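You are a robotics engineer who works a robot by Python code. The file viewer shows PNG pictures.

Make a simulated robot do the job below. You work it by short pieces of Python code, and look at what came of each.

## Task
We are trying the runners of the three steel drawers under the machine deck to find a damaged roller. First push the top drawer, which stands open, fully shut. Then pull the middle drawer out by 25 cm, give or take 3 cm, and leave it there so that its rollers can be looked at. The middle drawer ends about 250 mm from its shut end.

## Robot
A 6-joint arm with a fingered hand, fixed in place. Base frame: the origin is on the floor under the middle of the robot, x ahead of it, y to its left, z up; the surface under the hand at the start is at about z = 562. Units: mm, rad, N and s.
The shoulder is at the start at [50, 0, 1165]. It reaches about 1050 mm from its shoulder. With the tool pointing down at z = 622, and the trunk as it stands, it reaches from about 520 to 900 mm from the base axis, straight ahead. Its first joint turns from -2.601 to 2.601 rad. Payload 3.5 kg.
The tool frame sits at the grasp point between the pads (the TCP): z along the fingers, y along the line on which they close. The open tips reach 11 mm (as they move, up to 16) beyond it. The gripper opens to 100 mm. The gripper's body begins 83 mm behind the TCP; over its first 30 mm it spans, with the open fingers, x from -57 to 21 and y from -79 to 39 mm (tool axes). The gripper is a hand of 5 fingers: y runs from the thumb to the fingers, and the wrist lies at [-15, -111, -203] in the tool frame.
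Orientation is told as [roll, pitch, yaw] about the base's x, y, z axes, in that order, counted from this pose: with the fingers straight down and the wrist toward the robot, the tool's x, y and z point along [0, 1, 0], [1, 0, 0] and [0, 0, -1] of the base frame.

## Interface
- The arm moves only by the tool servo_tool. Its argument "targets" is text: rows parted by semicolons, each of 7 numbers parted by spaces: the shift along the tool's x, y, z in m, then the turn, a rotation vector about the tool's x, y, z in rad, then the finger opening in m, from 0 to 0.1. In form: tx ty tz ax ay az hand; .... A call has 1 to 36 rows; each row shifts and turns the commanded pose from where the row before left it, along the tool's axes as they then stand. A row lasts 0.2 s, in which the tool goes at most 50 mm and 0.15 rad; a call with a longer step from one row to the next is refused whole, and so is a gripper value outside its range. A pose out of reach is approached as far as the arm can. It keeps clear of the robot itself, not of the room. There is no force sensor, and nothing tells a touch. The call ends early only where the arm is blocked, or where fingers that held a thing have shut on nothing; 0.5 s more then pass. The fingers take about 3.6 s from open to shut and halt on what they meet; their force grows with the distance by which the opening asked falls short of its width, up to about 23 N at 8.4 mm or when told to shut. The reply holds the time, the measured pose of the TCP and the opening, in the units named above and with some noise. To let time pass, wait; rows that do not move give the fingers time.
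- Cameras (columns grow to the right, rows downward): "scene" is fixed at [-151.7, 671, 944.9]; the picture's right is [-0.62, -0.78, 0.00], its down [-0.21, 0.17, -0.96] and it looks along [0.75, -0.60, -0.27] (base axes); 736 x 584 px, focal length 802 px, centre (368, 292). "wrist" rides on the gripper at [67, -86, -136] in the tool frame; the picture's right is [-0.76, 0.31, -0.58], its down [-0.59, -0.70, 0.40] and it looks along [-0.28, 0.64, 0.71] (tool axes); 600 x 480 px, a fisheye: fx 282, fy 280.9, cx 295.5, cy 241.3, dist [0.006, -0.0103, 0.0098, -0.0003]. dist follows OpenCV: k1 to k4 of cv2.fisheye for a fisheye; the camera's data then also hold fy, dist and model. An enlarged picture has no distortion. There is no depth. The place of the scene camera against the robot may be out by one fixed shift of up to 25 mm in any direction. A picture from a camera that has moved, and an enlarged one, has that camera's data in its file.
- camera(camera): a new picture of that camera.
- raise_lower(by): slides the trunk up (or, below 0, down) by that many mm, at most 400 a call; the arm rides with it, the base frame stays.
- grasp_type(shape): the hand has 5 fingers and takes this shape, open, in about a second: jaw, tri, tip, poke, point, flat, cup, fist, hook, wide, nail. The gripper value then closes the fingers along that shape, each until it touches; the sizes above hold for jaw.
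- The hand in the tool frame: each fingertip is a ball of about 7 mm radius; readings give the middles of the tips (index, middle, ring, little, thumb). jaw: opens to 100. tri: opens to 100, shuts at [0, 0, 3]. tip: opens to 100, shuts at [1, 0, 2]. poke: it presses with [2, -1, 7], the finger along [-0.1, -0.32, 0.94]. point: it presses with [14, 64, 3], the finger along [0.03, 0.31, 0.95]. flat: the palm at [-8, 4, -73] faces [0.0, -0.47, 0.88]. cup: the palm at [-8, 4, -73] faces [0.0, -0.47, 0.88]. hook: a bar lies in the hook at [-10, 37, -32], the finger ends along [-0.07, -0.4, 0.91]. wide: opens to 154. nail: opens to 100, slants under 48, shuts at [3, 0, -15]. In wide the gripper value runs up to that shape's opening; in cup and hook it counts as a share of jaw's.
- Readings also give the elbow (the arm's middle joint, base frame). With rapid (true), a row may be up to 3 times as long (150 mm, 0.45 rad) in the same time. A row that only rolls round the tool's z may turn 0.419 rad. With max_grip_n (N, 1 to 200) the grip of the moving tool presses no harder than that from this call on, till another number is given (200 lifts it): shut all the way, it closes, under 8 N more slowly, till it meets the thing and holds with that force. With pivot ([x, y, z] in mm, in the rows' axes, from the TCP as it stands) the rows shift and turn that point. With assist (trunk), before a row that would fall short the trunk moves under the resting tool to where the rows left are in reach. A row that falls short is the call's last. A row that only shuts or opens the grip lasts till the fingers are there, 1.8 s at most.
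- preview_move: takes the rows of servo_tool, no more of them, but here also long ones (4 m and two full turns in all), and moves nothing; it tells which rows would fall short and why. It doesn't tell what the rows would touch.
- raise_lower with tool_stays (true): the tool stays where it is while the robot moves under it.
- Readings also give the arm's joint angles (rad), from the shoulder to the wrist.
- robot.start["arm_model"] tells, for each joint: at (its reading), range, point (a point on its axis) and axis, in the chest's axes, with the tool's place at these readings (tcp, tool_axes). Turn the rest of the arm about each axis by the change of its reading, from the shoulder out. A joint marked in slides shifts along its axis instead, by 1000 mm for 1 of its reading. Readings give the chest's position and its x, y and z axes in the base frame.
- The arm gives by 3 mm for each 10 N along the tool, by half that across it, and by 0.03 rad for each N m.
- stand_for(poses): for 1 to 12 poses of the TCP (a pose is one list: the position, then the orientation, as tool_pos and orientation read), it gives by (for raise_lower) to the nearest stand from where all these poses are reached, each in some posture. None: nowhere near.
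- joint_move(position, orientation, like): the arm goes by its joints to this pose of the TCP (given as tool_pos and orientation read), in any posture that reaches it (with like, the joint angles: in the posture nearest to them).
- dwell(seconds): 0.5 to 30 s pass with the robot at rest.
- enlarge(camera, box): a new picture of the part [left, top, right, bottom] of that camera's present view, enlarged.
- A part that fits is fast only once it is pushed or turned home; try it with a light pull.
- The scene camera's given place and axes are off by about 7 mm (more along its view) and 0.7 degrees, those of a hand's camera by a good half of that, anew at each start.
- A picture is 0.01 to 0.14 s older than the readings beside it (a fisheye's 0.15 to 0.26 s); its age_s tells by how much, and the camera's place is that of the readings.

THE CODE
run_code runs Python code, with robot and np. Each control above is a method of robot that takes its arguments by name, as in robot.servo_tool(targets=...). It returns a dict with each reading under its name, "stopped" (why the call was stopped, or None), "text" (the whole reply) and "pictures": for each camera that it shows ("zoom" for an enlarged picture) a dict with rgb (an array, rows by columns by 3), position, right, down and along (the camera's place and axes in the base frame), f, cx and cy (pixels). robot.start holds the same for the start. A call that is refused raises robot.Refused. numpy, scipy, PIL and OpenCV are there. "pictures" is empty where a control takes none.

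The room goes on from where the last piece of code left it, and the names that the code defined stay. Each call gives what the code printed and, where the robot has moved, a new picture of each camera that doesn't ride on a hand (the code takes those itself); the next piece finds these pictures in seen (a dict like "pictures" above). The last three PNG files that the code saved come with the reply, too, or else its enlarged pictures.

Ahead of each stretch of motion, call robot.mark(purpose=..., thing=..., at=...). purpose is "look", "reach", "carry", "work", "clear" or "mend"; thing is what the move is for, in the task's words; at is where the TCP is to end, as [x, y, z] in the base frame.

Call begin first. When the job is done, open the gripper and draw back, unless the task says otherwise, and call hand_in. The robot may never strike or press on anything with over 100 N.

Request:
begin()

```text
The code runs in /workdir/runs/start0.
t: 0.0
tool_pos: [690.9, 273.8, 898.4]
orientation: [-0.002, 0.0, 0.0]
width: 99.6
shape: jaw
fingertips: [[6.0, 55.1, -0.5], [-10.8, 57.7, 4.1], [-28.2, 56.8, 0.0], [-42.8, 53.4, -21.0], [0.6, -57.2, 3.4]]
joint angles: [-0.454, 1.463, 0.0, 0.113, -0.344, -0.897, 0.592]
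elbow: [490.1, 215.6, 1112.8]
trunk travel left (down, up): [-660.0, 50.0]
chest position: [-1.0, 1.9, 1165.1]
chest axes: [[1.0, 0.0, 0.0006], [0.0, 1.0, -0.0012], [-0.0006, 0.0012, 1.0]]
at 0 s; pictures: scene
```

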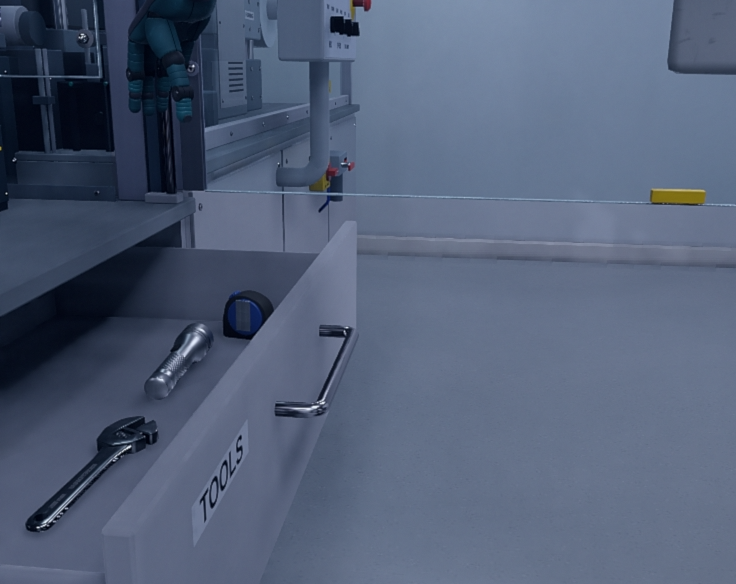

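```python
import numpy as np, json
from PIL import Image
s=robot.start
for k,v in s.items():
    if k not in('pictures',): print(k, v)
for k,p in s['pictures'].items():
    print(k,{a:(b if a!='rgb' else b.shape) for a,b in p.items()})
w=robot.camera(camera='wrist')
print(w['text'])
p=w['pictures']['wrist']; print({a:(b if a!='rgb' else b.shape) for a,b in p.items()})
W0=p
Image.fromarray(p['rgb']).resize((1200,960),Image.LANCZOS).save('w0.png')
sc=robot.camera(camera='scene')['pictures']['scene']
S0=sc
Image.fromarray(sc['rgb']).resize((1472,1168),Image.LANCZOS).save('s0.png')
```

```text
stopped None
text t: 0.0
tool_pos: [690.9, 273.8, 898.4]
orientation: [-0.002, 0.0, 0.0]
width: 99.6
shape: jaw
fingertips: [[6.0, 55.1, -0.5], [-10.8, 57.7, 4.1], [-28.2, 56.8, 0.0], [-42.8, 53.4, -21.0], [0.6, -57.2, 3.4]]
joint angles: [-0.454, 1.463, 0.0, 0.113, -0.344, -0.897, 0.592]
elbow: [490.1, 215.6, 1112.8]
trunk travel left (down, up): [-660.0, 50.0]
chest position: [-1.0, 1.9, 1165.1]
chest axes: [[1.0, 0.0, 0.0006], [0.0, 1.0, -0.0012], [-0.0006, 0.0012, 1.0]]
t 0.0
tool_pos [690.9, 273.8, 898.4]
orientation [-0.002, 0.0, 0.0]
width 99.6
shape jaw
fingertips [[6.0, 55.1, -0.5], [-10.8, 57.7, 4.1], [-28.2, 56.8, 0.0], [-42.8, 53.4, -21.0], [0.6, -57.2, 3.4]]
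joint angles [-0.454, 1.463, 0.0, 0.113, -0.344, -0.897, 0.592]
elbow [490.1, 215.6, 1112.8]
trunk travel left (down, up) [-660.0, 50.0]
chest position [-1.0, 1.9, 1165.1]
chest axes [[1.0, 0.0, 0.0006], [0.0, 1.0, -0.0012], [-0.0006, 0.0012, 1.0]]
arm_model {'at': [-0.45361, 1.46346, 0.0, 0.11257, -0.34383, -0.89745, 0.59079], 'range': [[-2.56563, 2.56563], [0.66323, 2.40855], [0.0, 0.0], [0.0, 0.33161], [-2.86234, 2.86234], [-2.00713, 2.00713], [-3.00197, 3.00197]], 'point': [[50.7, -1.3, -129.7], [50.8, -1.5, 0.3], [372.5, 155.4, -38.3], [491.0, 213.2, -52.5], [491.0, 213.2, -52.5], [580.3, 256.8, -63.3], [619.4, 256.9, -115.2]], 'axis': [[-0.0006, 0.0012, -1.0], [0.4382, -0.8989, -0.0014], [0.0, 0.0, 0.0], [0.8936, 0.4358, -0.1072], [0.8936, 0.4358, -0.1072], [0.4452, -0.8309, 0.3337], [0.6013, 0.0013, -0.799]], 'slides': [False, False, False, True, False, False, False], 'tcp': [691.4, 272.1, -266.3], 'tool_axes': [[-0.0001, 1.0, 0.0015], [1.0, 0.0001, -0.0006], [-0.0006, 0.0015, -1.0]]}
scene {'position': array([-151.7,  671. ,  944.9]), 'right': array([-0.6228, -0.7824,  0.    ]), 'down': array([-0.2123,  0.169 , -0.9625]), 'along': array([ 0.7531, -0.5994, -0.2714]), 'f': 802.3, 'cx': 368.0, 'cy': 292.0, 'age_s': 0.114, 'rgb': (584, 736, 3)}
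wrist {'position': array([ 604.1,  341.4, 1034.3]), 'right': array([ 0.3068, -0.7562,  0.5779]), 'down': array([-0.7032, -0.5893, -0.3979]), 'along': array([ 0.6415, -0.2843, -0.7125]), 'f': 282.0, 'cx': 295.5, 'cy': 241.3, 'fy': 280.9, 'dist': array([ 0.006 , -0.0103,  0.0098, -0.0003]), 'model': 'fisheye', 'age_s': 0.191, 'rgb': (480, 600, 3)}
taken
{'position': array([ 604.1,  341.4, 1034.3]), 'right': array([ 0.3068, -0.7562,  0.5779]), 'down': array([-0.7032, -0.5893, -0.3979]), 'along': array([ 0.6415, -0.2843, -0.7125]), 'f': 282.0, 'cx': 295.5, 'cy': 241.3, 'fy': 280.9, 'dist': array([ 0.006 , -0.0103,  0.0098, -0.0003]), 'model': 'fisheye', 'age_s': 0.191, 'rgb': (480, 600, 3)}
at 0 s; pictures: w0.png, s0.png
```

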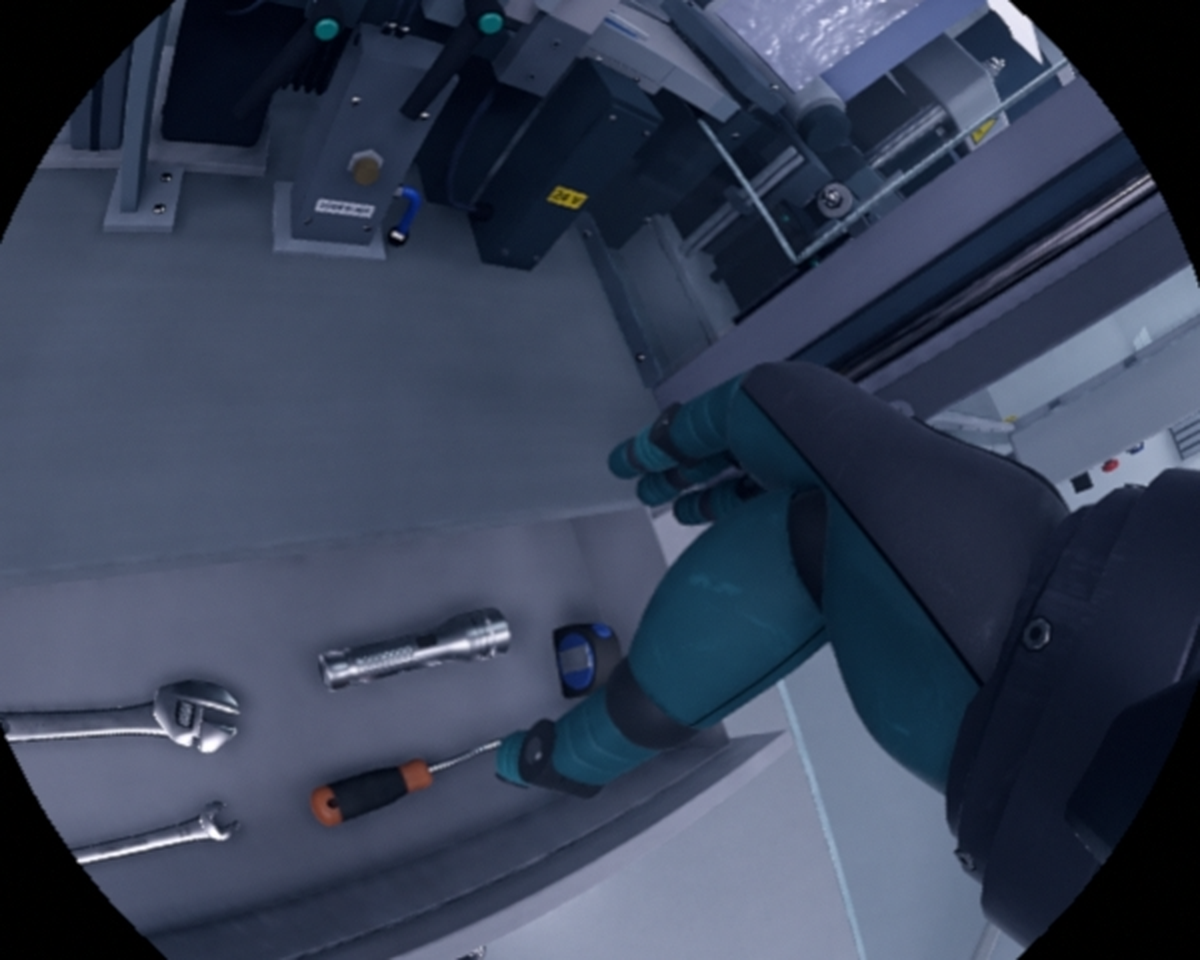

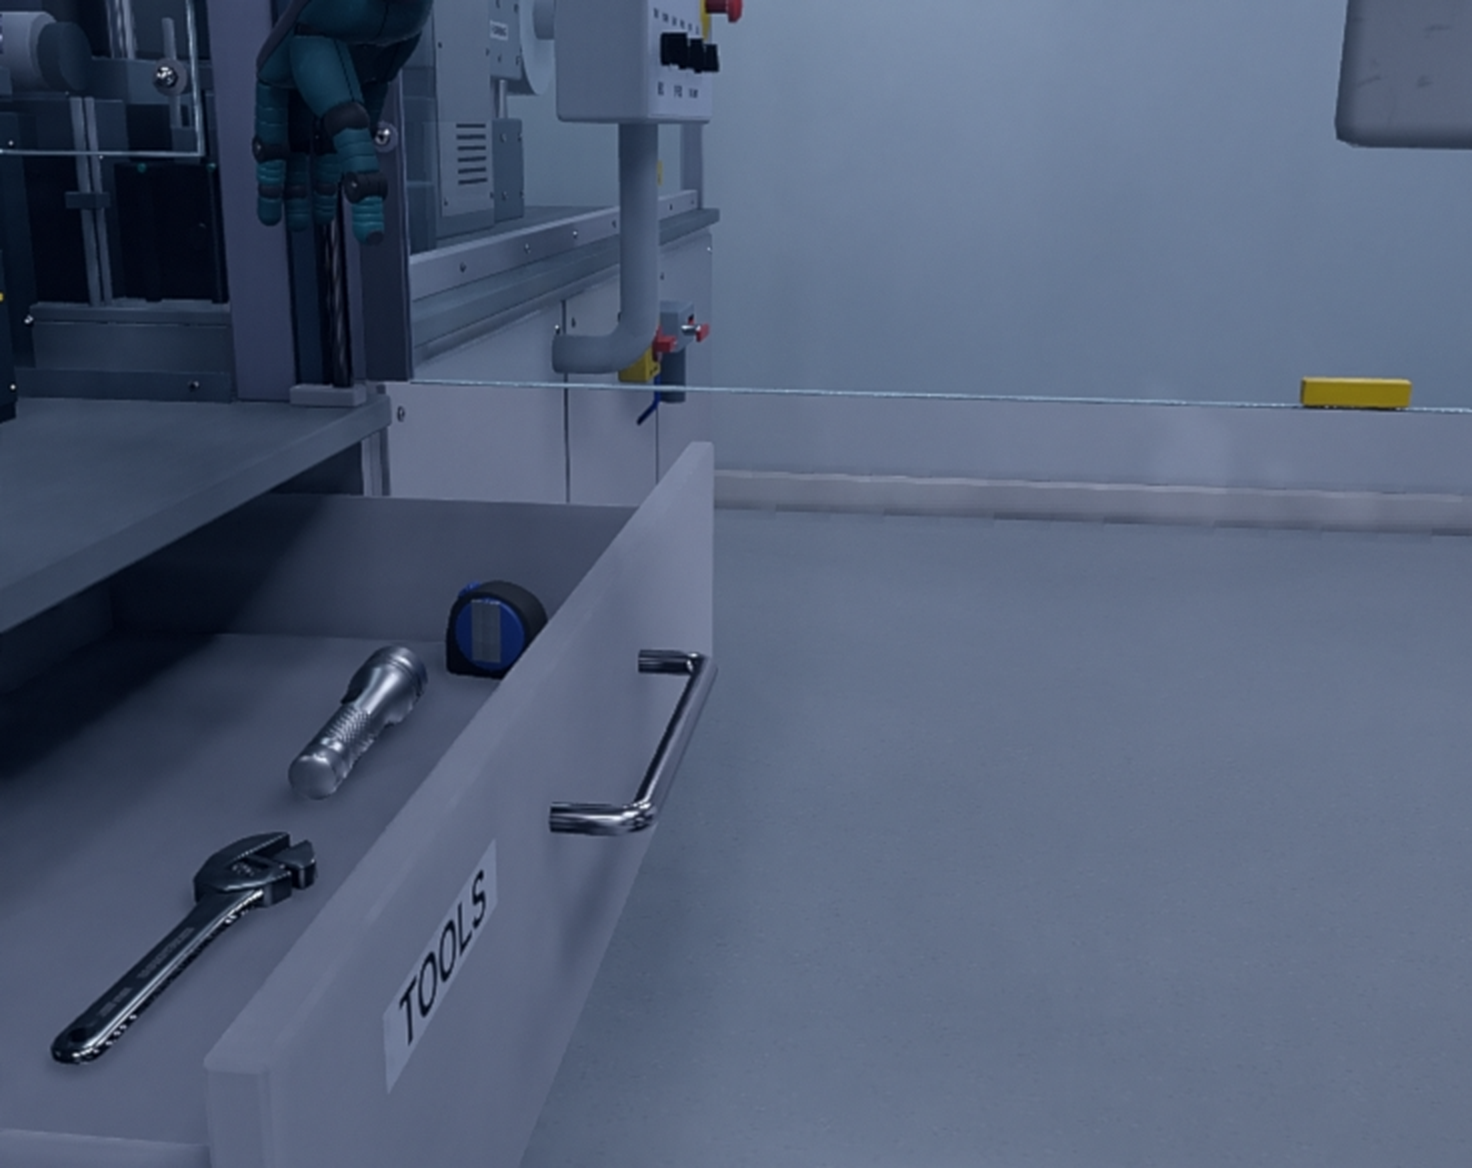

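```python
import cv2
def ray(p,u,v):
    if p.get('model')=='fisheye':
        K=np.array([[p['f'],0,p['cx']],[0,p['fy'],p['cy']],[0,0,1.]])
        xd=(u-p['cx'])/p['f']; yd=(v-p['cy'])/p['fy']; td=np.hypot(xd,yd); k=p['dist']; t=td
        for i in range(30):
            t=t-(t*(1+k[0]*t**2+k[1]*t**4+k[2]*t**6+k[3]*t**8)-td)/(1+3*k[0]*t**2+5*k[1]*t**4+7*k[2]*t**6+9*k[3]*t**8)
        c=np.array([np.sin(t)*xd/td,np.sin(t)*yd/td,np.cos(t)])
    else:
        c=np.array([(u-p['cx'])/p['f'],(v-p['cy'])/p.get('fy',p['f']),1.])
    d=c[0]*np.array(p['right'])+c[1]*np.array(p['down'])+c[2]*np.array(p['along'])
    return np.array(p['position'],float),d/np.linalg.norm(d)
def proj(p,X):
    d=np.array(X,float)-p['position']; c=np.array([d@p['right'],d@p['down'],d@p['along']])
    if p.get('model')=='fisheye':
        r=np.hypot(c[0],c[1]); t=np.arctan2(r,c[2]); k=p['dist']; td=t*(1+k[0]*t**2+k[1]*t**4+k[2]*t**6+k[3]*t**8)
        return np.array([p['cx']+p['f']*td*c[0]/r,p['cy']+p['fy']*td*c[1]/r])
    return np.array([p['cx']+p['f']*c[0]/c[2],p['cy']+p.get('fy',p['f'])*c[1]/c[2]])
def tri(*rs):
    A=np.zeros((3,3));b=np.zeros(3)
    for o,d in rs:
        M=np.eye(3)-np.outer(d,d);A+=M;b+=M@o
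    X=np.linalg.solve(A,b)
    return X.round(1),[round(float(np.linalg.norm(np.cross(X-o,d))),1) for o,d in rs]
def atz(r,z):
    o,d=r; return (o+d*(z-o[2])/d[2]).round(1)
pairs={'front far top corner outer':((712,443),(790,733)),'flash tail':((312,775),(325,672)),'flash head':((400,665),(505,630)),'wrench jaw':((300,850),(238,715)),'deck corner':((388,397),(655,500)),'tape':((497,625),(588,660))}
for k,(a,b) in pairs.items():
    print(k,tri(ray(S0,a[0]/2,a[1]/2),ray(W0,b[0]/2,b[1]/2)))
print(proj(S0,[690.9-57.2,273.8,895]),proj(S0,[690.9+55,273.8+6,899]))
def zoom(cam,box,name):
    z=robot.enlarge(camera=cam,box=box)['pictures']['zoom']
    Image.fromarray(z['rgb']).save(name); print(name,z['rgb'].shape)
    return z
Z1=zoom('scene',[240,200,400,440],'z1.png')
Z2=zoom('wrist',[200,300,460,480],'z2.png')
Z3=zoom('scene',[0,120,240,320],'z3.png')
```

```text
front far top corner outer (array([793.4, -60. , 720. ]), [2.0, 2.0])
flash tail (array([689.7, 309.2, 579.5]), [9.7, 9.7])
flash head (array([801.2, 194.2, 595.6]), [9.6, 9.6])
wrench jaw (array([622. , 349.1, 567.4]), [8.3, 8.3])
deck corner (array([867.6, 176.9, 766.9]), [6.9, 6.9])
tape (array([814. , 111.4, 606.2]), [8.9, 8.9])
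[198.25623792 115.15672711] [148.10988549 107.27822635]
z1.png (584, 736, 3)
z2.png (600, 600, 3)
z3.png (584, 736, 3)
at 0 s; pictures: z1.png, z2.png, z3.png
```

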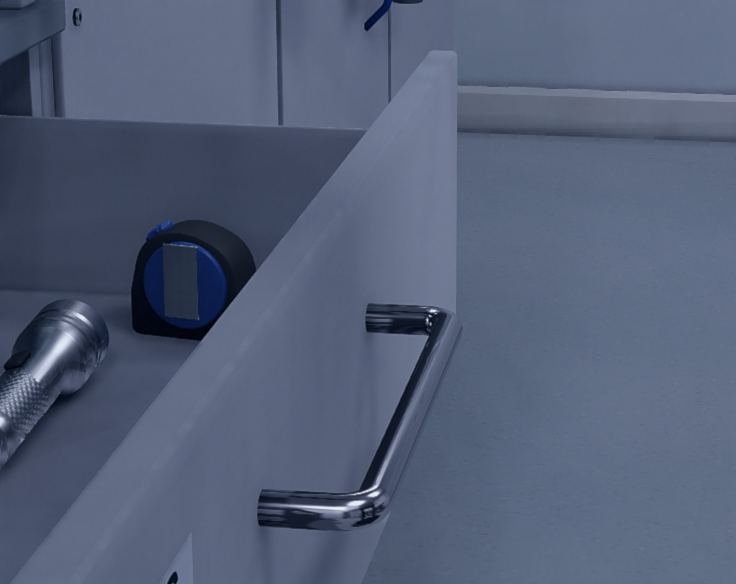

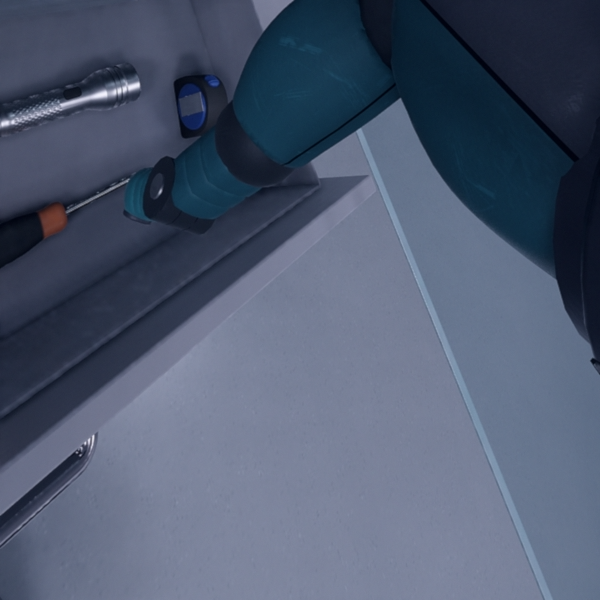

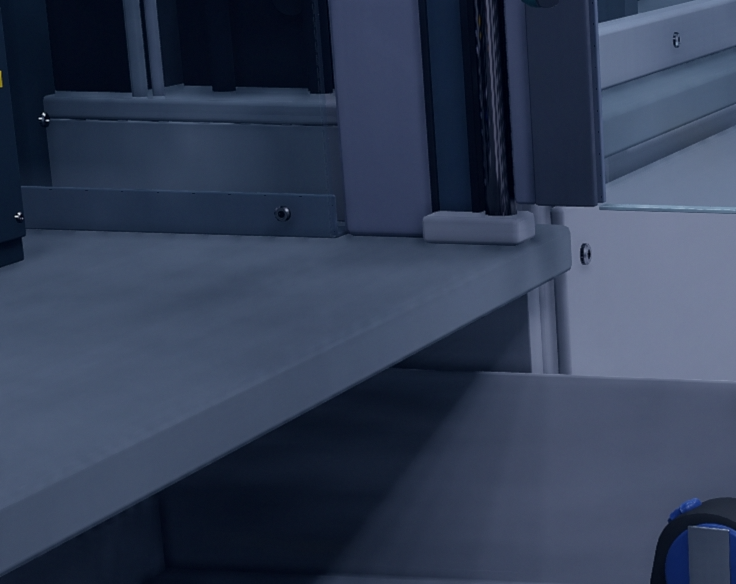

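```python
Z4=zoom('scene',[100,30,220,130],'z4.png')
Z5=zoom('scene',[60,400,300,584],'z5.png')
Z6=zoom('wrist',[0,200,360,480],'z6.png')
for z in (715,725,735):
    a=atz(ray(S0,712/2,443/2),z); b=atz(ray(S0,268/2,1070/2),z); d=a-b
    print(z,a,b,np.linalg.norm(d),np.degrees(np.arctan2(d[1],d[0])))
    a=atz(ray(Z2,376,189),z); b=atz(ray(Z2,0,513),z); d=a-b
    print(' wrist',a,b,np.degrees(np.arctan2(d[1],d[0])))
a=atz(ray(S0,388/2,425/2),740); b=atz(ray(S0,0,632/2),740); d=a-b;print(a,b,np.degrees(np.arctan2(d[1],d[0])))
for z in (760,780,800):
    a=atz(ray(S0,412/2,381/2),z); b=atz(ray(S0,1470/2,410/2),z); d=a-b;print('door',a,b,np.degrees(np.arctan2(d[1],d[0])))
    a=atz(ray(Z2,358,130),z); b=atz(ray(Z2,548,598),z); d=a-b;print('door w',a,b,np.degrees(np.arctan2(d[1],d[0])))
```

```text
z4.png (584, 736, 3)
z5.png (584, 736, 3)
z6.png (600, 600, 3)
715 [809.5 -70.5 715. ] [203.8 540.3 715. ] 860.2029586091878 -45.240202847183035
 wrist [788.7 -77.1 715. ] [517.1 196.5 715. ] -45.21018166729773
725 [767.7 -38.2 725. ] [188.3 546.  725. ] 822.7964511347872 -45.23635113587455
 wrist [783.  -63.9 725. ] [519.8 201.  725. ] -45.184439478750214
735 [725.9  -6.  735. ] [172.9 551.7 735. ] 785.3905334290706 -45.24244940705162
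 wrist [777.2 -50.8 735. ] [522.5 205.6 735. ] -45.19057418504124
[906.6 151.3 740. ] [553.  510.3 740. ] -45.43417244915277
door [967.5  99.1 760. ] [ 392.1 -409.   760. ] 41.445723608475454
door w [805.5  12.6 760. ] [ 553.4 -240.2  760. ] 45.079435571325114
door [846.4 161.  780. ] [ 333.3 -292.2  780. ] 41.45282904025222
door w [790.8  36.6 780. ] [ 557.1 -197.8  780. ] 45.085680443842875
door [725.4 222.8 800. ] [ 274.5 -175.4  800. ] 41.4484520777159
door w [776.1  60.5 800. ] [ 560.8 -155.4  800. ] 45.07972505918581
at 0 s; pictures: z4.png, z5.png, z6.png
```

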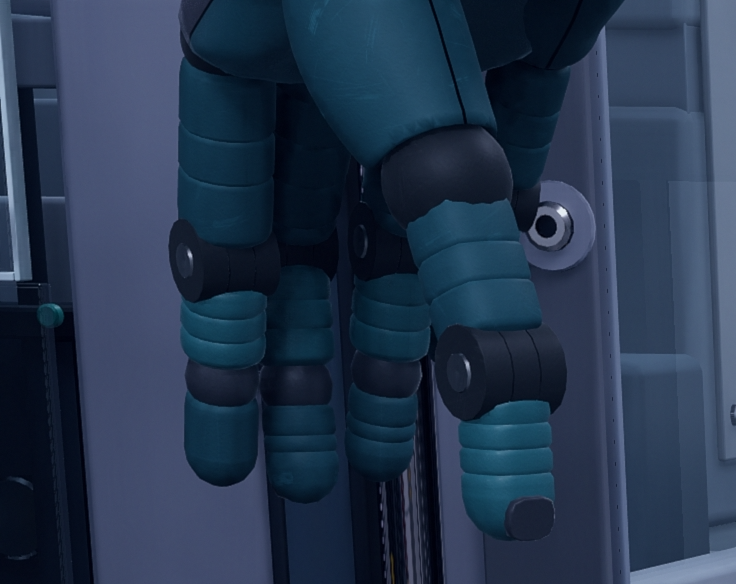

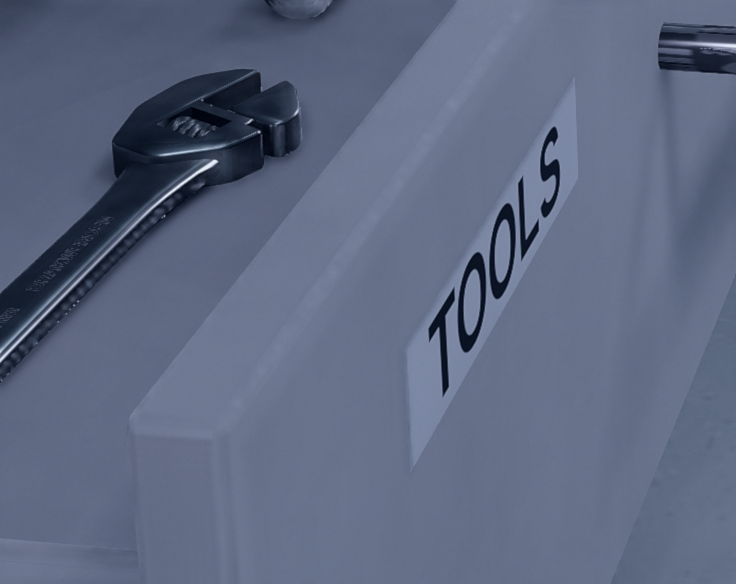

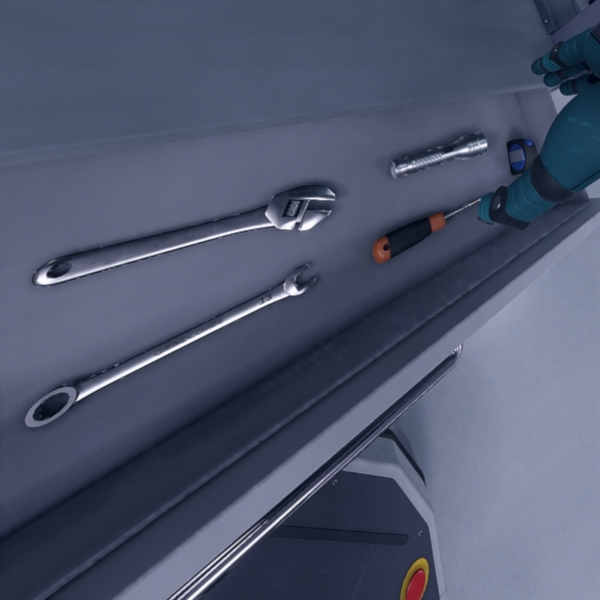

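```python
Z7=zoom('wrist',[60,300,280,440],'z7.png')
Z8=zoom('scene',[10,300,290,540],'z8.png')
Z9=zoom('wrist',[270,150,400,300],'z9.png')
```

```text
z7.png (600, 600, 3)
z8.png (584, 736, 3)
z9.png (600, 600, 3)
at 0 s; pictures: z7.png, z8.png, z9.png
```

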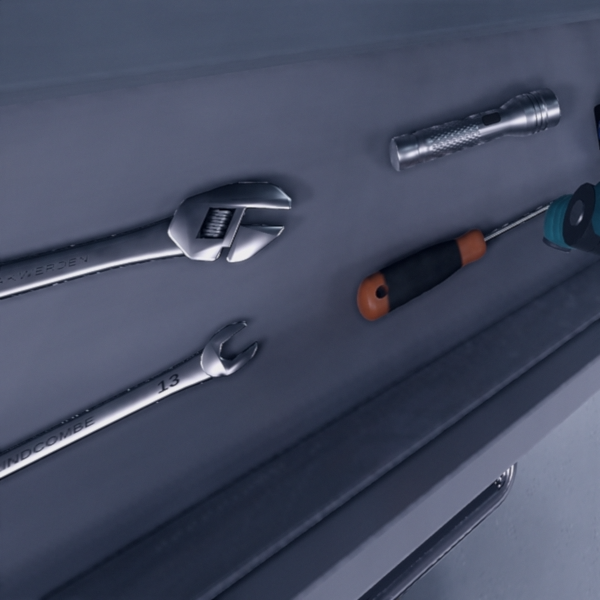

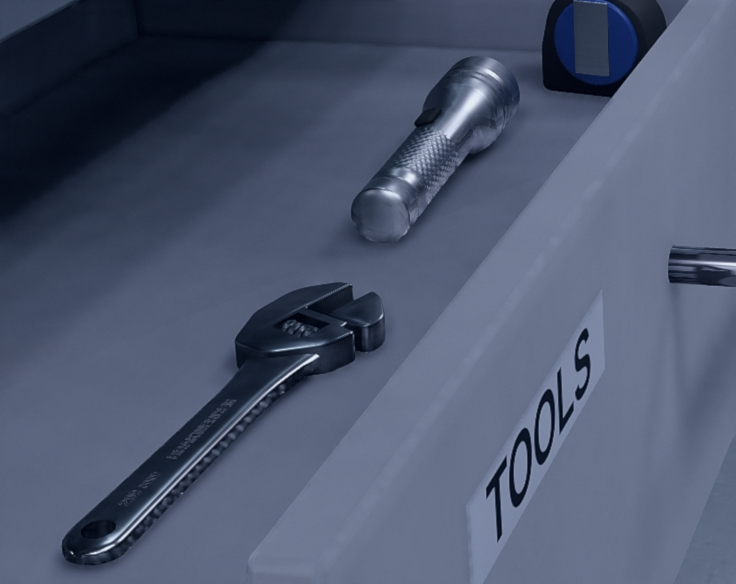

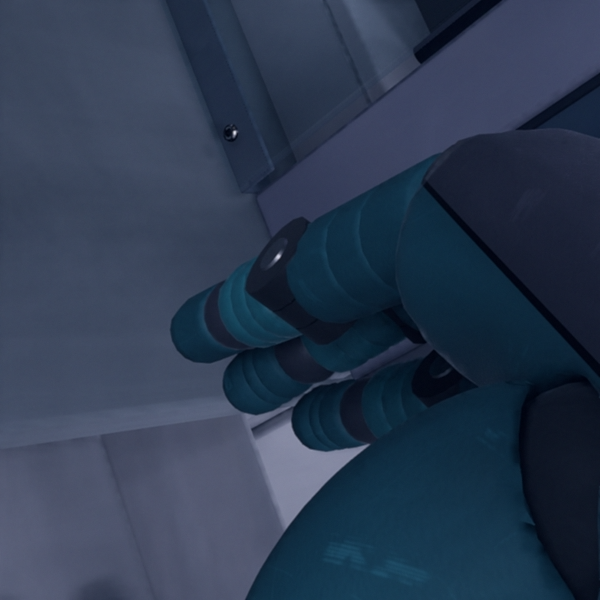

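```python
from scipy.spatial.transform import Rotation as Rot
from scipy.optimize import least_squares
R0=np.array([[0,1,0],[1,0,0],[0,0,-1.]]).T
def o2R(o): return Rot.from_euler('xyz',o).as_matrix()@R0
def R2o(R): return Rot.from_matrix(R@R0.T).as_euler('xyz')
def corr(p,dp,rv):
    q=dict(p); Rm=Rot.from_rotvec(rv).as_matrix()
    q['position']=np.array(p['position'])+dp
    for k in('right','down','along'): q[k]=Rm@np.array(p[k])
    return q
Rs=o2R(s['orientation']); Ps=np.array(s['tool_pos'])
tips=[Ps+Rs@np.array(t) for t in s['fingertips']]
known=[(tips[0],Z4,(221,450),Z9,(203,330)),(tips[1],Z4,(301,467),Z9,(254,383)),(tips[2],Z4,(381,446),Z9,(323,420)),(tips[4],Z4,(505,497),None,None)]
cs={'corner out':(Z1,(457,53),Z2,(377,189)),'corner in':(Z1,(430,51),Z2,(370,176)),
'hole':(Z8,(98,528),Z6,(58,270)),'worm':(Z8,(300,325),Z7,(216,223)),'jaw tip':(Z8,(350,284),Z7,(291,205)),'jaw2':(Z8,(375,293),Z7,(284,228)),
'tail':(Z8,(379,216),Z7,(394,154)),'switch':(Z8,(427,116),Z7,(491,118)),'screw':(Z3,(283,213),Z9,(231,132)),'handle bend':(Z1,(447,322),Z2,(88,443))}
keys=list(cs)
X0=np.array([tri(ray(a,*b),ray(c,*d))[0] for a,b,c,d in cs.values()])
def res(x):
    sp,sr,wp,wr=x[0:3],x[3:6],x[6:9],x[9:12]; X=x[12:].reshape(-1,3)
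    r=list(sp/13)+list(sr/0.008)+list(wp/2.5)+list(wr/0.005)
    for P,a,b,c,d in known:
        r+=list((proj(corr(a,sp,sr),P)-b)/a['f']/0.0015)
        if c is not None: r+=list((proj(corr(c,Rs@wp,Rs@wr),P)-d)/c['f']/0.008)
    for P,(a,b,c,d) in zip(X,cs.values()):
        r+=list((proj(corr(a,sp,sr),P)-b)/a['f']/0.0015)
        r+=list((proj(corr(c,Rs@wp,Rs@wr),P)-d)/c['f']/0.003)
    # vertical edges in the scene picture
    for p,u,v in [(Z1,(457,60),(456,300)),(Z3,(334,5),(346,225)),(Z5,(131,430),(139,580))]:
        q=corr(p,sp,sr); nn=np.cross(ray(q,*u)[1],ray(q,*v)[1]); r.append(nn[2]/np.linalg.norm(nn)/0.01)
    # door edge normal to the front
    q=corr(S0,sp,sr); nn=np.cross(ray(q,412/2,381/2)[1],ray(q,1470/2,410/2)[1]); r.append(nn@np.array([.7071,.7071,0])/np.linalg.norm(nn)/0.005)
    r.append((X[keys.index('hole')][2]-570)/4)
    return np.array(r)
sol=least_squares(res,np.r_[np.zeros(12),X0.ravel()],x_scale='jac')
x=sol.x; print(x[:12].round(4), sol.cost)
SP,SR,WP,WR=x[0:3],x[3:6],x[6:9],x[9:12]
N=np.array([1,1,0])/2**.5; T=np.array([1,-1,0])/2**.5; UP=np.array([0,0,1.])
def m(P): P=np.array(P); return np.array([P@N,P@T,P[2]]).round(1)
def b(n,t,z): return n*N+t*T+z*UP
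for k,P in zip(keys,x[12:].reshape(-1,3)): print(k,P.round(1),m(P))
def SC(p): return corr(p,SP,SR)
def WC(p,R): return corr(p,R@WP,R@WR)
def atn(r,n):
    o,d=r; return o+d*(n-o@N)/(d@N)
def att(r,t):
    o,d=r; return o+d*(t-o@T)/(d@T)
C=x[12:15]; nf=m(C)[0]
print('near corner',m(atz(ray(SC(Z5),222,432),C[2])),m(atz(ray(SC(Z5),130,425),C[2])))
print('handle feet',m(atn(ray(SC(Z1),368,318),nf)),m(atn(ray(SC(Z1),260,508),nf)))
print('front bottom far',m(att(ray(SC(Z1),456,345),m(C)[1])), m(atn(ray(SC(Z5),612,580),nf)), m(atn(ray(SC(Z5),735,275),nf)))
print('cam',m(SC(S0)['position']))
```

```text
[-4.75700e-01 -1.42217e+01 -2.71960e+00 -1.26000e-02  3.90000e-03
 -6.00000e-04  2.31360e+00 -2.60100e-01 -1.75450e+00 -1.00000e-04
 -2.50000e-03 -0.00000e+00] 9.337846001670977
corner out [787.  -72.6 721.8] [505.2 607.8 721.8]
corner in [794.  -57.3 723.8] [521.  602.  723.8]
hole [494.6 492.8 571.4] [698.2   1.3 571.4]
worm [595.1 377.7 577.8] [687.8 153.7 577.8]
jaw tip [622.1 344.3 577.8] [683.3 196.5 577.8]
jaw2 [607.8 338.2 577. ] [669.  190.6 577. ]
tail [686.  301.4 578.6] [698.2 272.  578.6]
switch [750.3 244.6 599.5] [703.5 357.6 599.5]
screw [996.5 240.1 765.7] [874.4 534.8 765.7]
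handle bend [536.9 126.6 653.2] [469.2 290.1 653.2]
near corner [ 507.6 -240.2  721.8] [ 522.9 -240.2  721.8]
handle feet [505.2 285.8 655.3] [505.2  58.8 658. ]
front bottom far [503.7 607.8 532.1] [505.2 -11.  533.2] [505.2 159.7 531.1]
cam [ 356.8 -572.   942.2]
at 0 s; pictures: none, as the robot has not moved
```

```python
# door lower edge: intersect planes
def plane(p,u,v):
    o,d1=ray(p,*u);_,d2=ray(p,*v);nn=np.cross(d1,d2);return o,nn/np.linalg.norm(nn)
def hit(r,pl):
    o,d=r;return o+d*((pl[0]-o)@pl[1])/(d@pl[1])
pl=plane(SC(S0),(206,190.5),(735,205))
print('door',m(hit(ray(WC(Z2,Rs),358,130),pl)),m(hit(ray(WC(Z2,Rs),548,598),pl)))
pl=plane(SC(Z3),(568,268),(0,573))
print('deck lower edge',m(hit(ray(WC(Z9,Rs),0,450),pl)),m(hit(ray(WC(Z9,Rs),240,416),pl)),m(hit(ray(WC(Z6,Rs),0,168),pl)))
for t in (590,605,620):
  print(t,[m(att(ray(SC(Z3),*u),t)) for u in [(569,268),(569,228),(529,372),(545,372),(558,372),(570,372)]])
print('body', [m(att(ray(SC(S0),*u),t)) for u in [(669,68),(735,73)] for t in (-50,35,120)])
print('base', [m(atz(ray(WC(Z6,Rs),*u),z)) for u in [(415,580),(390,432),(425,480)] for z in (150,250,300)])
AM=s['arm_model']
def fk(q,chest):
    Rm=np.eye(3);tr=np.zeros(3);pts=[]
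    for i in range(7):
        ax=np.array(AM['axis'][i]);pt=np.array(AM['point'][i]);dq=q[i]-AM['at'][i]
        if np.linalg.norm(ax)>0:
            if AM['slides'][i]: tr=tr+Rm@ax*dq*1000
            else:
                Ri=Rot.from_rotvec(ax*dq).as_matrix(); tr=tr+Rm@(pt-Ri@pt); Rm=Rm@Ri
        pts.append(Rm@pt+tr+chest)
    return Rm@np.array(AM['tcp'])+tr+chest, Rm@np.array(AM['tool_axes']).T, pts
def ik(P,R,chest,q0):
    idx=[0,1,3,4,5,6]
    def f(v):
        q=np.zeros(7);q[idx]=v;p,r,_=fk(q,chest)
        return np.r_[(p-P)/100,Rot.from_matrix(r@R.T).as_rotvec()]
    v=least_squares(f,np.array(q0)[idx]).x;q=np.zeros(7);q[idx]=v;return q
def ori(tilt,yaw=45): return o2R([0,-np.radians(tilt),np.radians(yaw)])
print(ori(15).round(2))
q0=s['joint angles']
for (n,t,z,ti,cz) in [(500,370,770,0,1165),(420,380,745,0,1165),(420,350,630,10,1165),(430,350,630,15,1165),(700,350,630,15,1165),(690,220,490,15,1030),(690,220,420,15,1030),(440,220,420,15,1030),(440,220,480,15,1090)]:
    q=ik(b(n,t,z),ori(ti),np.array([-1,1.9,cz]),q0);print((n,t,z,ti,cz),q.round(3),m(fk(q,np.array([-1,1.9,cz]))[2][5]));q0=q
```

```text
door [582.7 545.8 772.4] [238.5 546.4 773. ]
deck lower edge [752.9 389.2 729.9] [750.9 512.  731.4] [756.2  39.5 726.8]
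590 [array([748.4, 590. , 732.7]), array([747.4, 590. , 753.5]), array([772.6, 590. , 677. ]), array([763.9, 590. , 677.3]), array([756.9, 590. , 677.5]), array([750.4, 590. , 677.8])]
605 [array([753.4, 605. , 730. ]), array([752.4, 605. , 751.1]), array([777.9, 605. , 673.5]), array([769.2, 605. , 673.9]), array([762. , 605. , 674.1]), array([755.5, 605. , 674.4])]
620 [array([758.5, 620. , 727.3]), array([757.5, 620. , 748.7]), array([783.3, 620. , 670.1]), array([774.4, 620. , 670.4]), array([767.2, 620. , 670.7]), array([760.6, 620. , 670.9])]
body [array([232.3, -50. , 945.5]), array([212. ,  35. , 946.1]), array([191.7, 120. , 946.6]), array([193.6, -50. , 943.1]), array([167. ,  35. , 943.3]), array([140.4, 120. , 943.4])]
base [array([-71.1, 262.3, 150. ]), array([ 12.5, 253.5, 250. ]), array([ 54.3, 249. , 300. ]), array([169.1, 255.5, 150. ]), array([225.6, 247.4, 250. ]), array([253.9, 243.4, 300. ]), array([ 42.8, 306.5, 150. ]), array([113.6, 292.7, 250. ]), array([148.9, 285.8, 300. ])]
[[-0.71  0.68  0.18]
 [ 0.71  0.68  0.18]
 [ 0.    0.26 -0.97]]
(500, 370, 770, 0, 1165) [-0.004  1.202  0.     0.053  0.621 -0.814 -1.127] [388.8 384.9 973. ]
(420, 380, 745, 0, 1165) [ 0.137  1.123  0.     0.022  0.705 -0.831 -1.333] [308.8 394.9 948. ]
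(420, 350, 630, 10, 1165) [ 0.158  0.856  0.     0.061  1.195 -0.689 -1.854] [275.3 364.9 810.6]
(430, 350, 630, 15, 1165) [ 0.169  0.834  0.     0.067  1.342 -0.72  -1.987] [270.1 364.9 797.3]
(700, 350, 630, 15, 1165) [-0.205  1.023  0.     0.226  1.17  -0.487 -1.509] [540.1 364.9 797.3]
(690, 220, 490, 15, 1030) [-0.4    0.961  0.     0.171  1.286 -0.313 -1.519] [530.1 234.9 657.3]
(690, 220, 420, 15, 1030) [-0.4    0.878  0.     0.213  1.546 -0.3   -1.791] [530.1 234.9 587.3]
(440, 220, 420, 15, 1030) [-0.098  0.62   0.     0.064  1.84  -0.544 -2.353] [280.1 234.9 587.3]
(440, 220, 480, 15, 1090) [-0.098  0.62   0.     0.064  1.84  -0.544 -2.353] [280.1 234.9 647.3]
at 0 s; pictures: none, as the robot has not moved
```

```python
robot.mark(purpose='reach',thing='top drawer',at=b(420,360,635).round(0).tolist())
r=robot.grasp_type(shape='hook');print(r['text'])
H1=zoom('scene',[80,0,240,130],'h1.png')
H2=robot.camera(camera='wrist')['pictures']['wrist']
Image.fromarray(H2['rgb']).resize((1200,960),Image.LANCZOS).save('h2.png')
```

```text
t: 1.6
tool_pos: [691.1, 274.0, 898.2]
orientation: [-0.002, -0.002, 0.0]
width: 40.1
shape: hook
fingertips: [[7.8, 43.3, -8.1], [-10.1, 47.9, -1.6], [-29.4, 43.3, -6.6], [-49.1, 33.1, -22.3], [49.0, 47.9, -40.3]]
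joint angles: [-0.454, 1.463, 0.0, 0.113, -0.346, -0.897, 0.592]
elbow: [490.1, 215.6, 1112.8]
trunk travel left (down, up): [-660.0, 50.0]
chest position: [-1.0, 1.9, 1165.1]
chest axes: [[1.0, 0.0, 0.0007], [0.0, 1.0, -0.0013], [-0.0007, 0.0013, 1.0]]
h1.png (584, 736, 3)
at 2 s; pictures: scene, h1.png, h2.png
```

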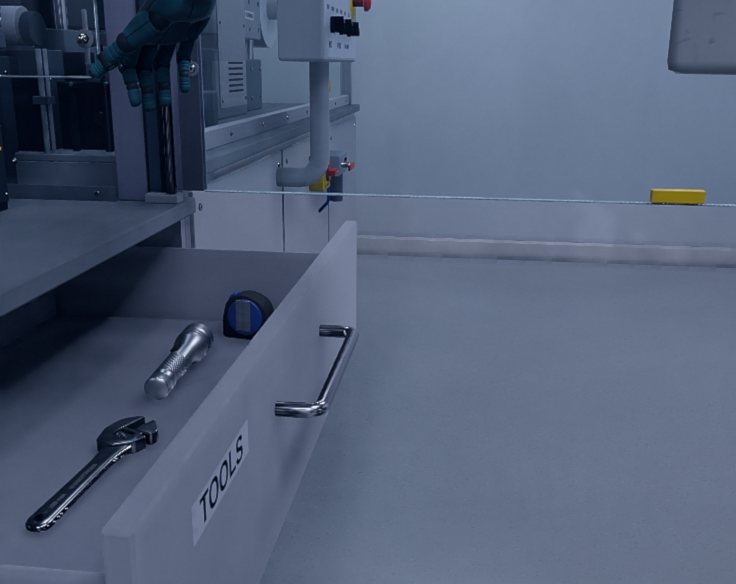

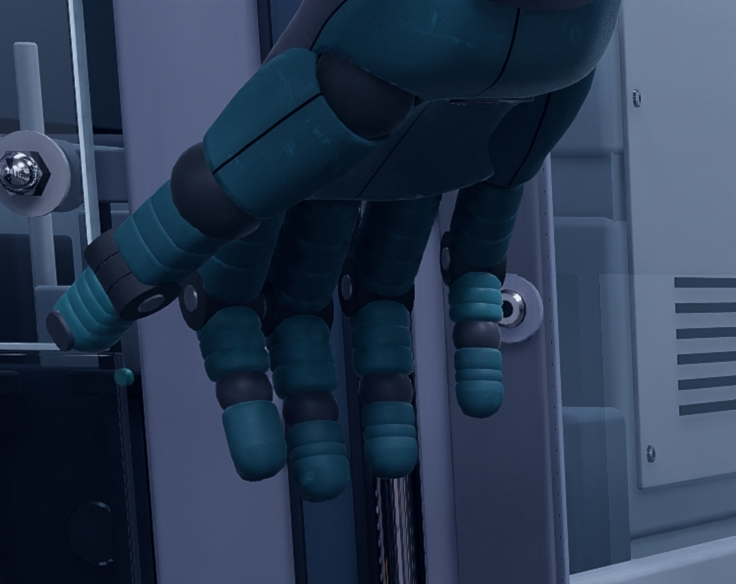

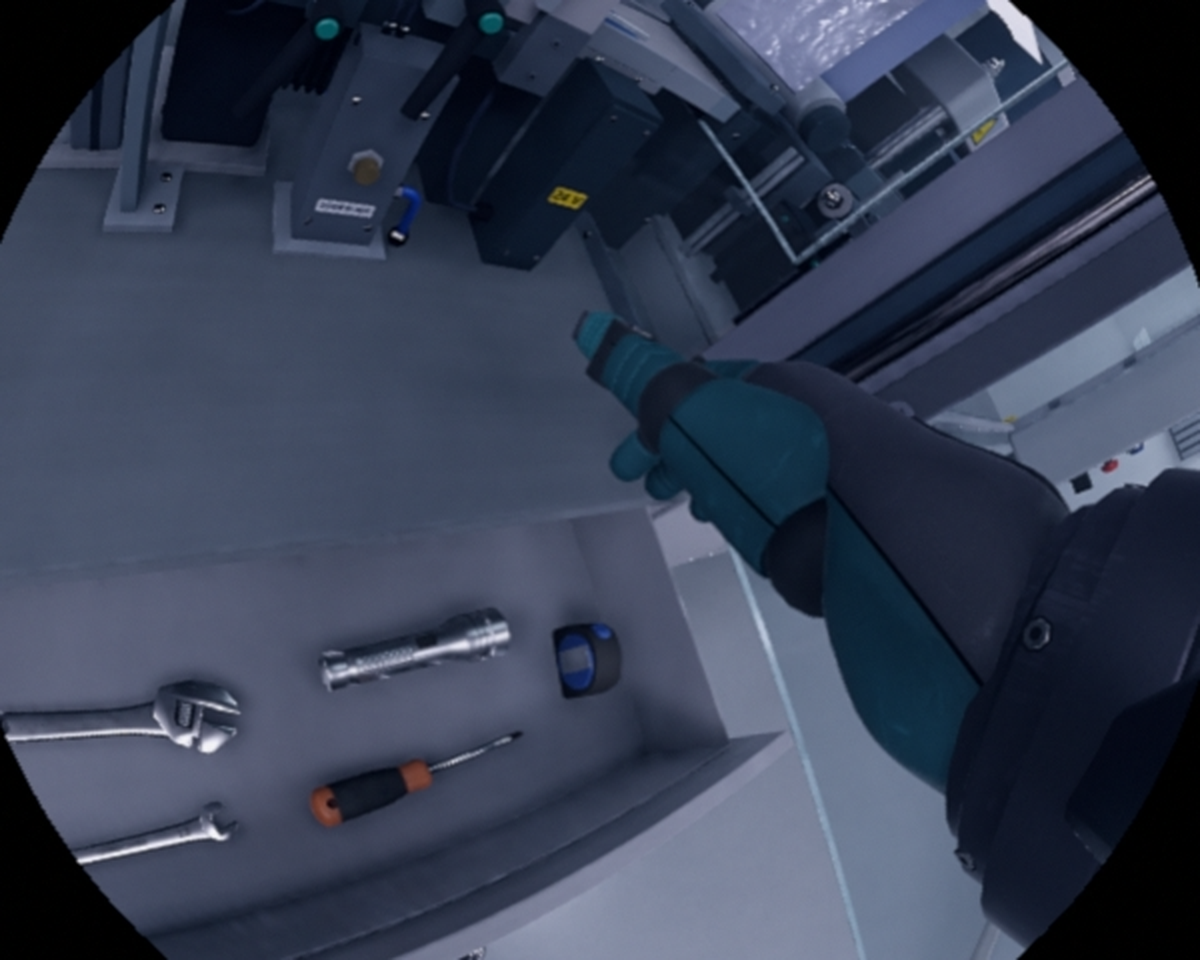

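```python
from scipy.interpolate import PchipInterpolator, CubicSpline
CMD=[np.array([691.0,273.9,898.3]),o2R([-0.001,0,0])]
def rows(poses,hand,start=None):
    P,R=start or CMD; out=[]
    hs=hand if np.iterable(hand) else [hand]*len(poses)
    for (p,r),h in zip(poses,hs):
        d=R.T@(p-P)/1000; a=Rot.from_matrix(R.T@r).as_rotvec()
        out.append(' '.join('%.6f'%v for v in [*d,*a,h])); P,R=p,r
    return '; '.join(out)
def path(way,nrows,ease=True):
    way=np.array(way,float)
    d=np.r_[0,np.cumsum(np.linalg.norm(np.diff(way*[1,1,1,2,2],axis=0),axis=1))]
    f=PchipInterpolator(d/d[-1],way)
    v=np.ones(nrows)
    if ease:
        k=min(3,nrows//2)
        for i in range(k): v[i]=v[-1-i]=(i+1)/(k+1)
    u=np.cumsum(v)/v.sum()
    return [(b(*w[:3]),ori(w[3],w[4])) for w in f(u)]
def go(poses,hand,**kw):
    global CMD
    r=robot.servo_tool(targets=rows(poses,hand),**kw)
    CMD=[poses[-1][0],poses[-1][1]]
    print(r['text']);print('stopped',r['stopped'],'meas',m(r['tool_pos']),'cmd',m(CMD[0]),'rot err',Rot.from_matrix(o2R(r['orientation'])@CMD[1].T).as_rotvec().round(4))
    return r
p0=m(CMD[0])
PA=path([[*p0,0,0],[540,365,825,0,24],[425,385,750,3,41],[412,378,690,10,45],[425,370,620,15,45]],16)
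q0=s['joint angles']
for P,R in PA:
    q0=ik(P,R,np.array([-1,1.9,1165]),q0);print(m(P),m(P+R@[-10,48,-2]),q0.round(2))
print(robot.preview_move(targets=rows(PA+path([[425,370,620,15,45],[720,370,620,15,45]],14),0.04))['text'])
```

```text
[675.4 299.5 895.3] [703.2 339.9 897.3] [-0.44  1.46  0.    0.11 -0.32 -0.88  0.55]
[661.7 308.5 889. ] [691.1 347.7 891. ] [-0.41  1.44  0.    0.1  -0.28 -0.85  0.46]
[641.  321.2 879.2] [672.9 358.4 881.2] [-0.36  1.42  0.    0.08 -0.2  -0.8   0.32]
[613.2 336.4 865.3] [648.1 370.9 867.3] [-0.3   1.39  0.    0.07 -0.08 -0.75  0.12]
[585.4 349.5 850.5] [622.9 381.1 852.5] [-0.23  1.36  0.    0.05  0.05 -0.72 -0.09]
[557.3 360.  834.9] [597.3 388.5 836.9] [-0.17  1.33  0.    0.04  0.19 -0.7  -0.31]
[528.6 367.7 818.8] [570.6 393.  820.8] [-0.1   1.29  0.    0.03  0.32 -0.7  -0.53]
[495.3 374.7 802.6] [539.2 396.5 804.9] [-0.03  1.25  0.    0.02  0.46 -0.71 -0.77]
[462.  380.5 785.2] [507.5 398.8 788.1] [ 0.05  1.2   0.    0.01  0.59 -0.74 -1.01]
[435.5 384.2 765.2] [482.1 399.2 769. ] [ 0.11  1.15  0.    0.01  0.71 -0.76 -1.22]
[421.3 384.5 740.4] [468.5 397.  745.6] [ 0.16  1.09  0.    0.02  0.81 -0.78 -1.4 ]
[413.2 380.1 706.1] [460.3 390.4 714.9] [ 0.2   1.01  0.    0.03  0.99 -0.78 -1.64]
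[412.8 375.9 671.6] [459.5 385.9 683.2] [ 0.22  0.93  0.    0.05  1.14 -0.77 -1.81]
[417.  372.9 646. ] [463.2 382.9 659.1] [ 0.22  0.88  0.    0.06  1.24 -0.76 -1.91]
[421.8 371.  628.7] [467.8 381.  642.7] [ 0.21  0.85  0.    0.08  1.29 -0.75 -1.97]
[425. 370. 620.] [470.8 380.  634.4] [ 0.21  0.84  0.    0.08  1.32 -0.75 -1.99]
every row is in reach
fingertips at the last pose, as now bent (base frame): [[793.0, 281.0, 640.0], [810.0, 273.0, 635.0], [819.0, 255.0, 639.0], [824.0, 231.0, 651.0], [761.0, 307.0, 672.0]]
at 2 s; pictures: scene
```

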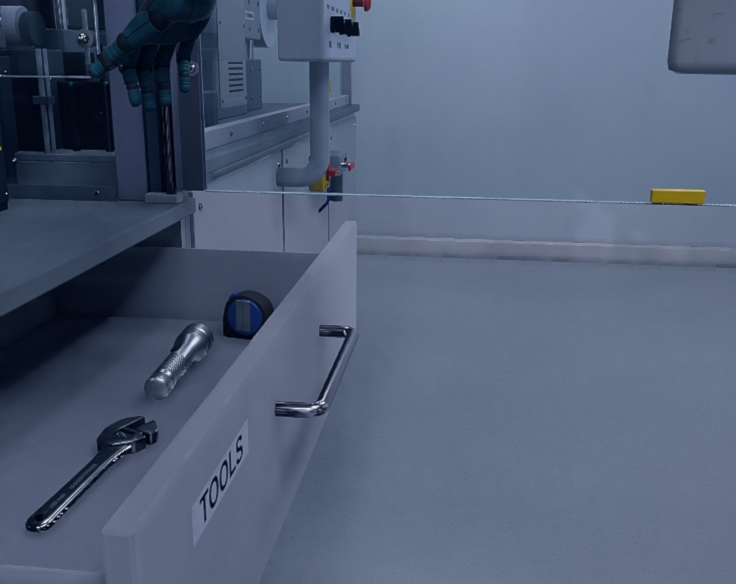

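```python
robot.mark(purpose='reach',thing='top drawer',at=b(425,370,620).round(0).tolist())
r=go(PA,0.1)
def wrist(name=None):
    p=robot.camera(camera='wrist')['pictures']['wrist']
    if name: Image.fromarray(p['rgb']).resize((1200,960),Image.LANCZOS).save(name)
    return p
rA=r
A1=zoom('scene',[290,220,470,400],'a1.png')
A2=wrist('a2.png')
```

```text
t: 5.3
tool_pos: [559.6, 39.8, 619.9]
orientation: [-0.004, -0.26, 0.786]
width: 40.1
shape: hook
fingertips: [[8.0, 41.7, -9.0], [-10.1, 45.2, -3.5], [-29.6, 39.4, -7.4], [-48.4, 28.4, -22.7], [48.7, 47.6, -38.9]]
joint angles: [0.202, 0.834, 0.0, 0.084, 1.325, -0.742, -1.995]
elbow: [386.6, -68.5, 852.3]
joints allow a turn about the tool's z of: [0.873, -1.92]
trunk travel left (down, up): [-660.0, 50.0]
chest position: [-1.2, 1.5, 1164.1]
chest axes: [[1.0, 0.0, 0.0009], [0.0, 1.0, -0.0006], [-0.0009, 0.0006, 1.0]]
stopped None meas [423.8 367.6 619.9] cmd [425. 370. 620.] rot err [-0.004  -0.0015 -0.0004]
a1.png (584, 736, 3)
at 5 s; pictures: scene, a1.png, a2.png
```

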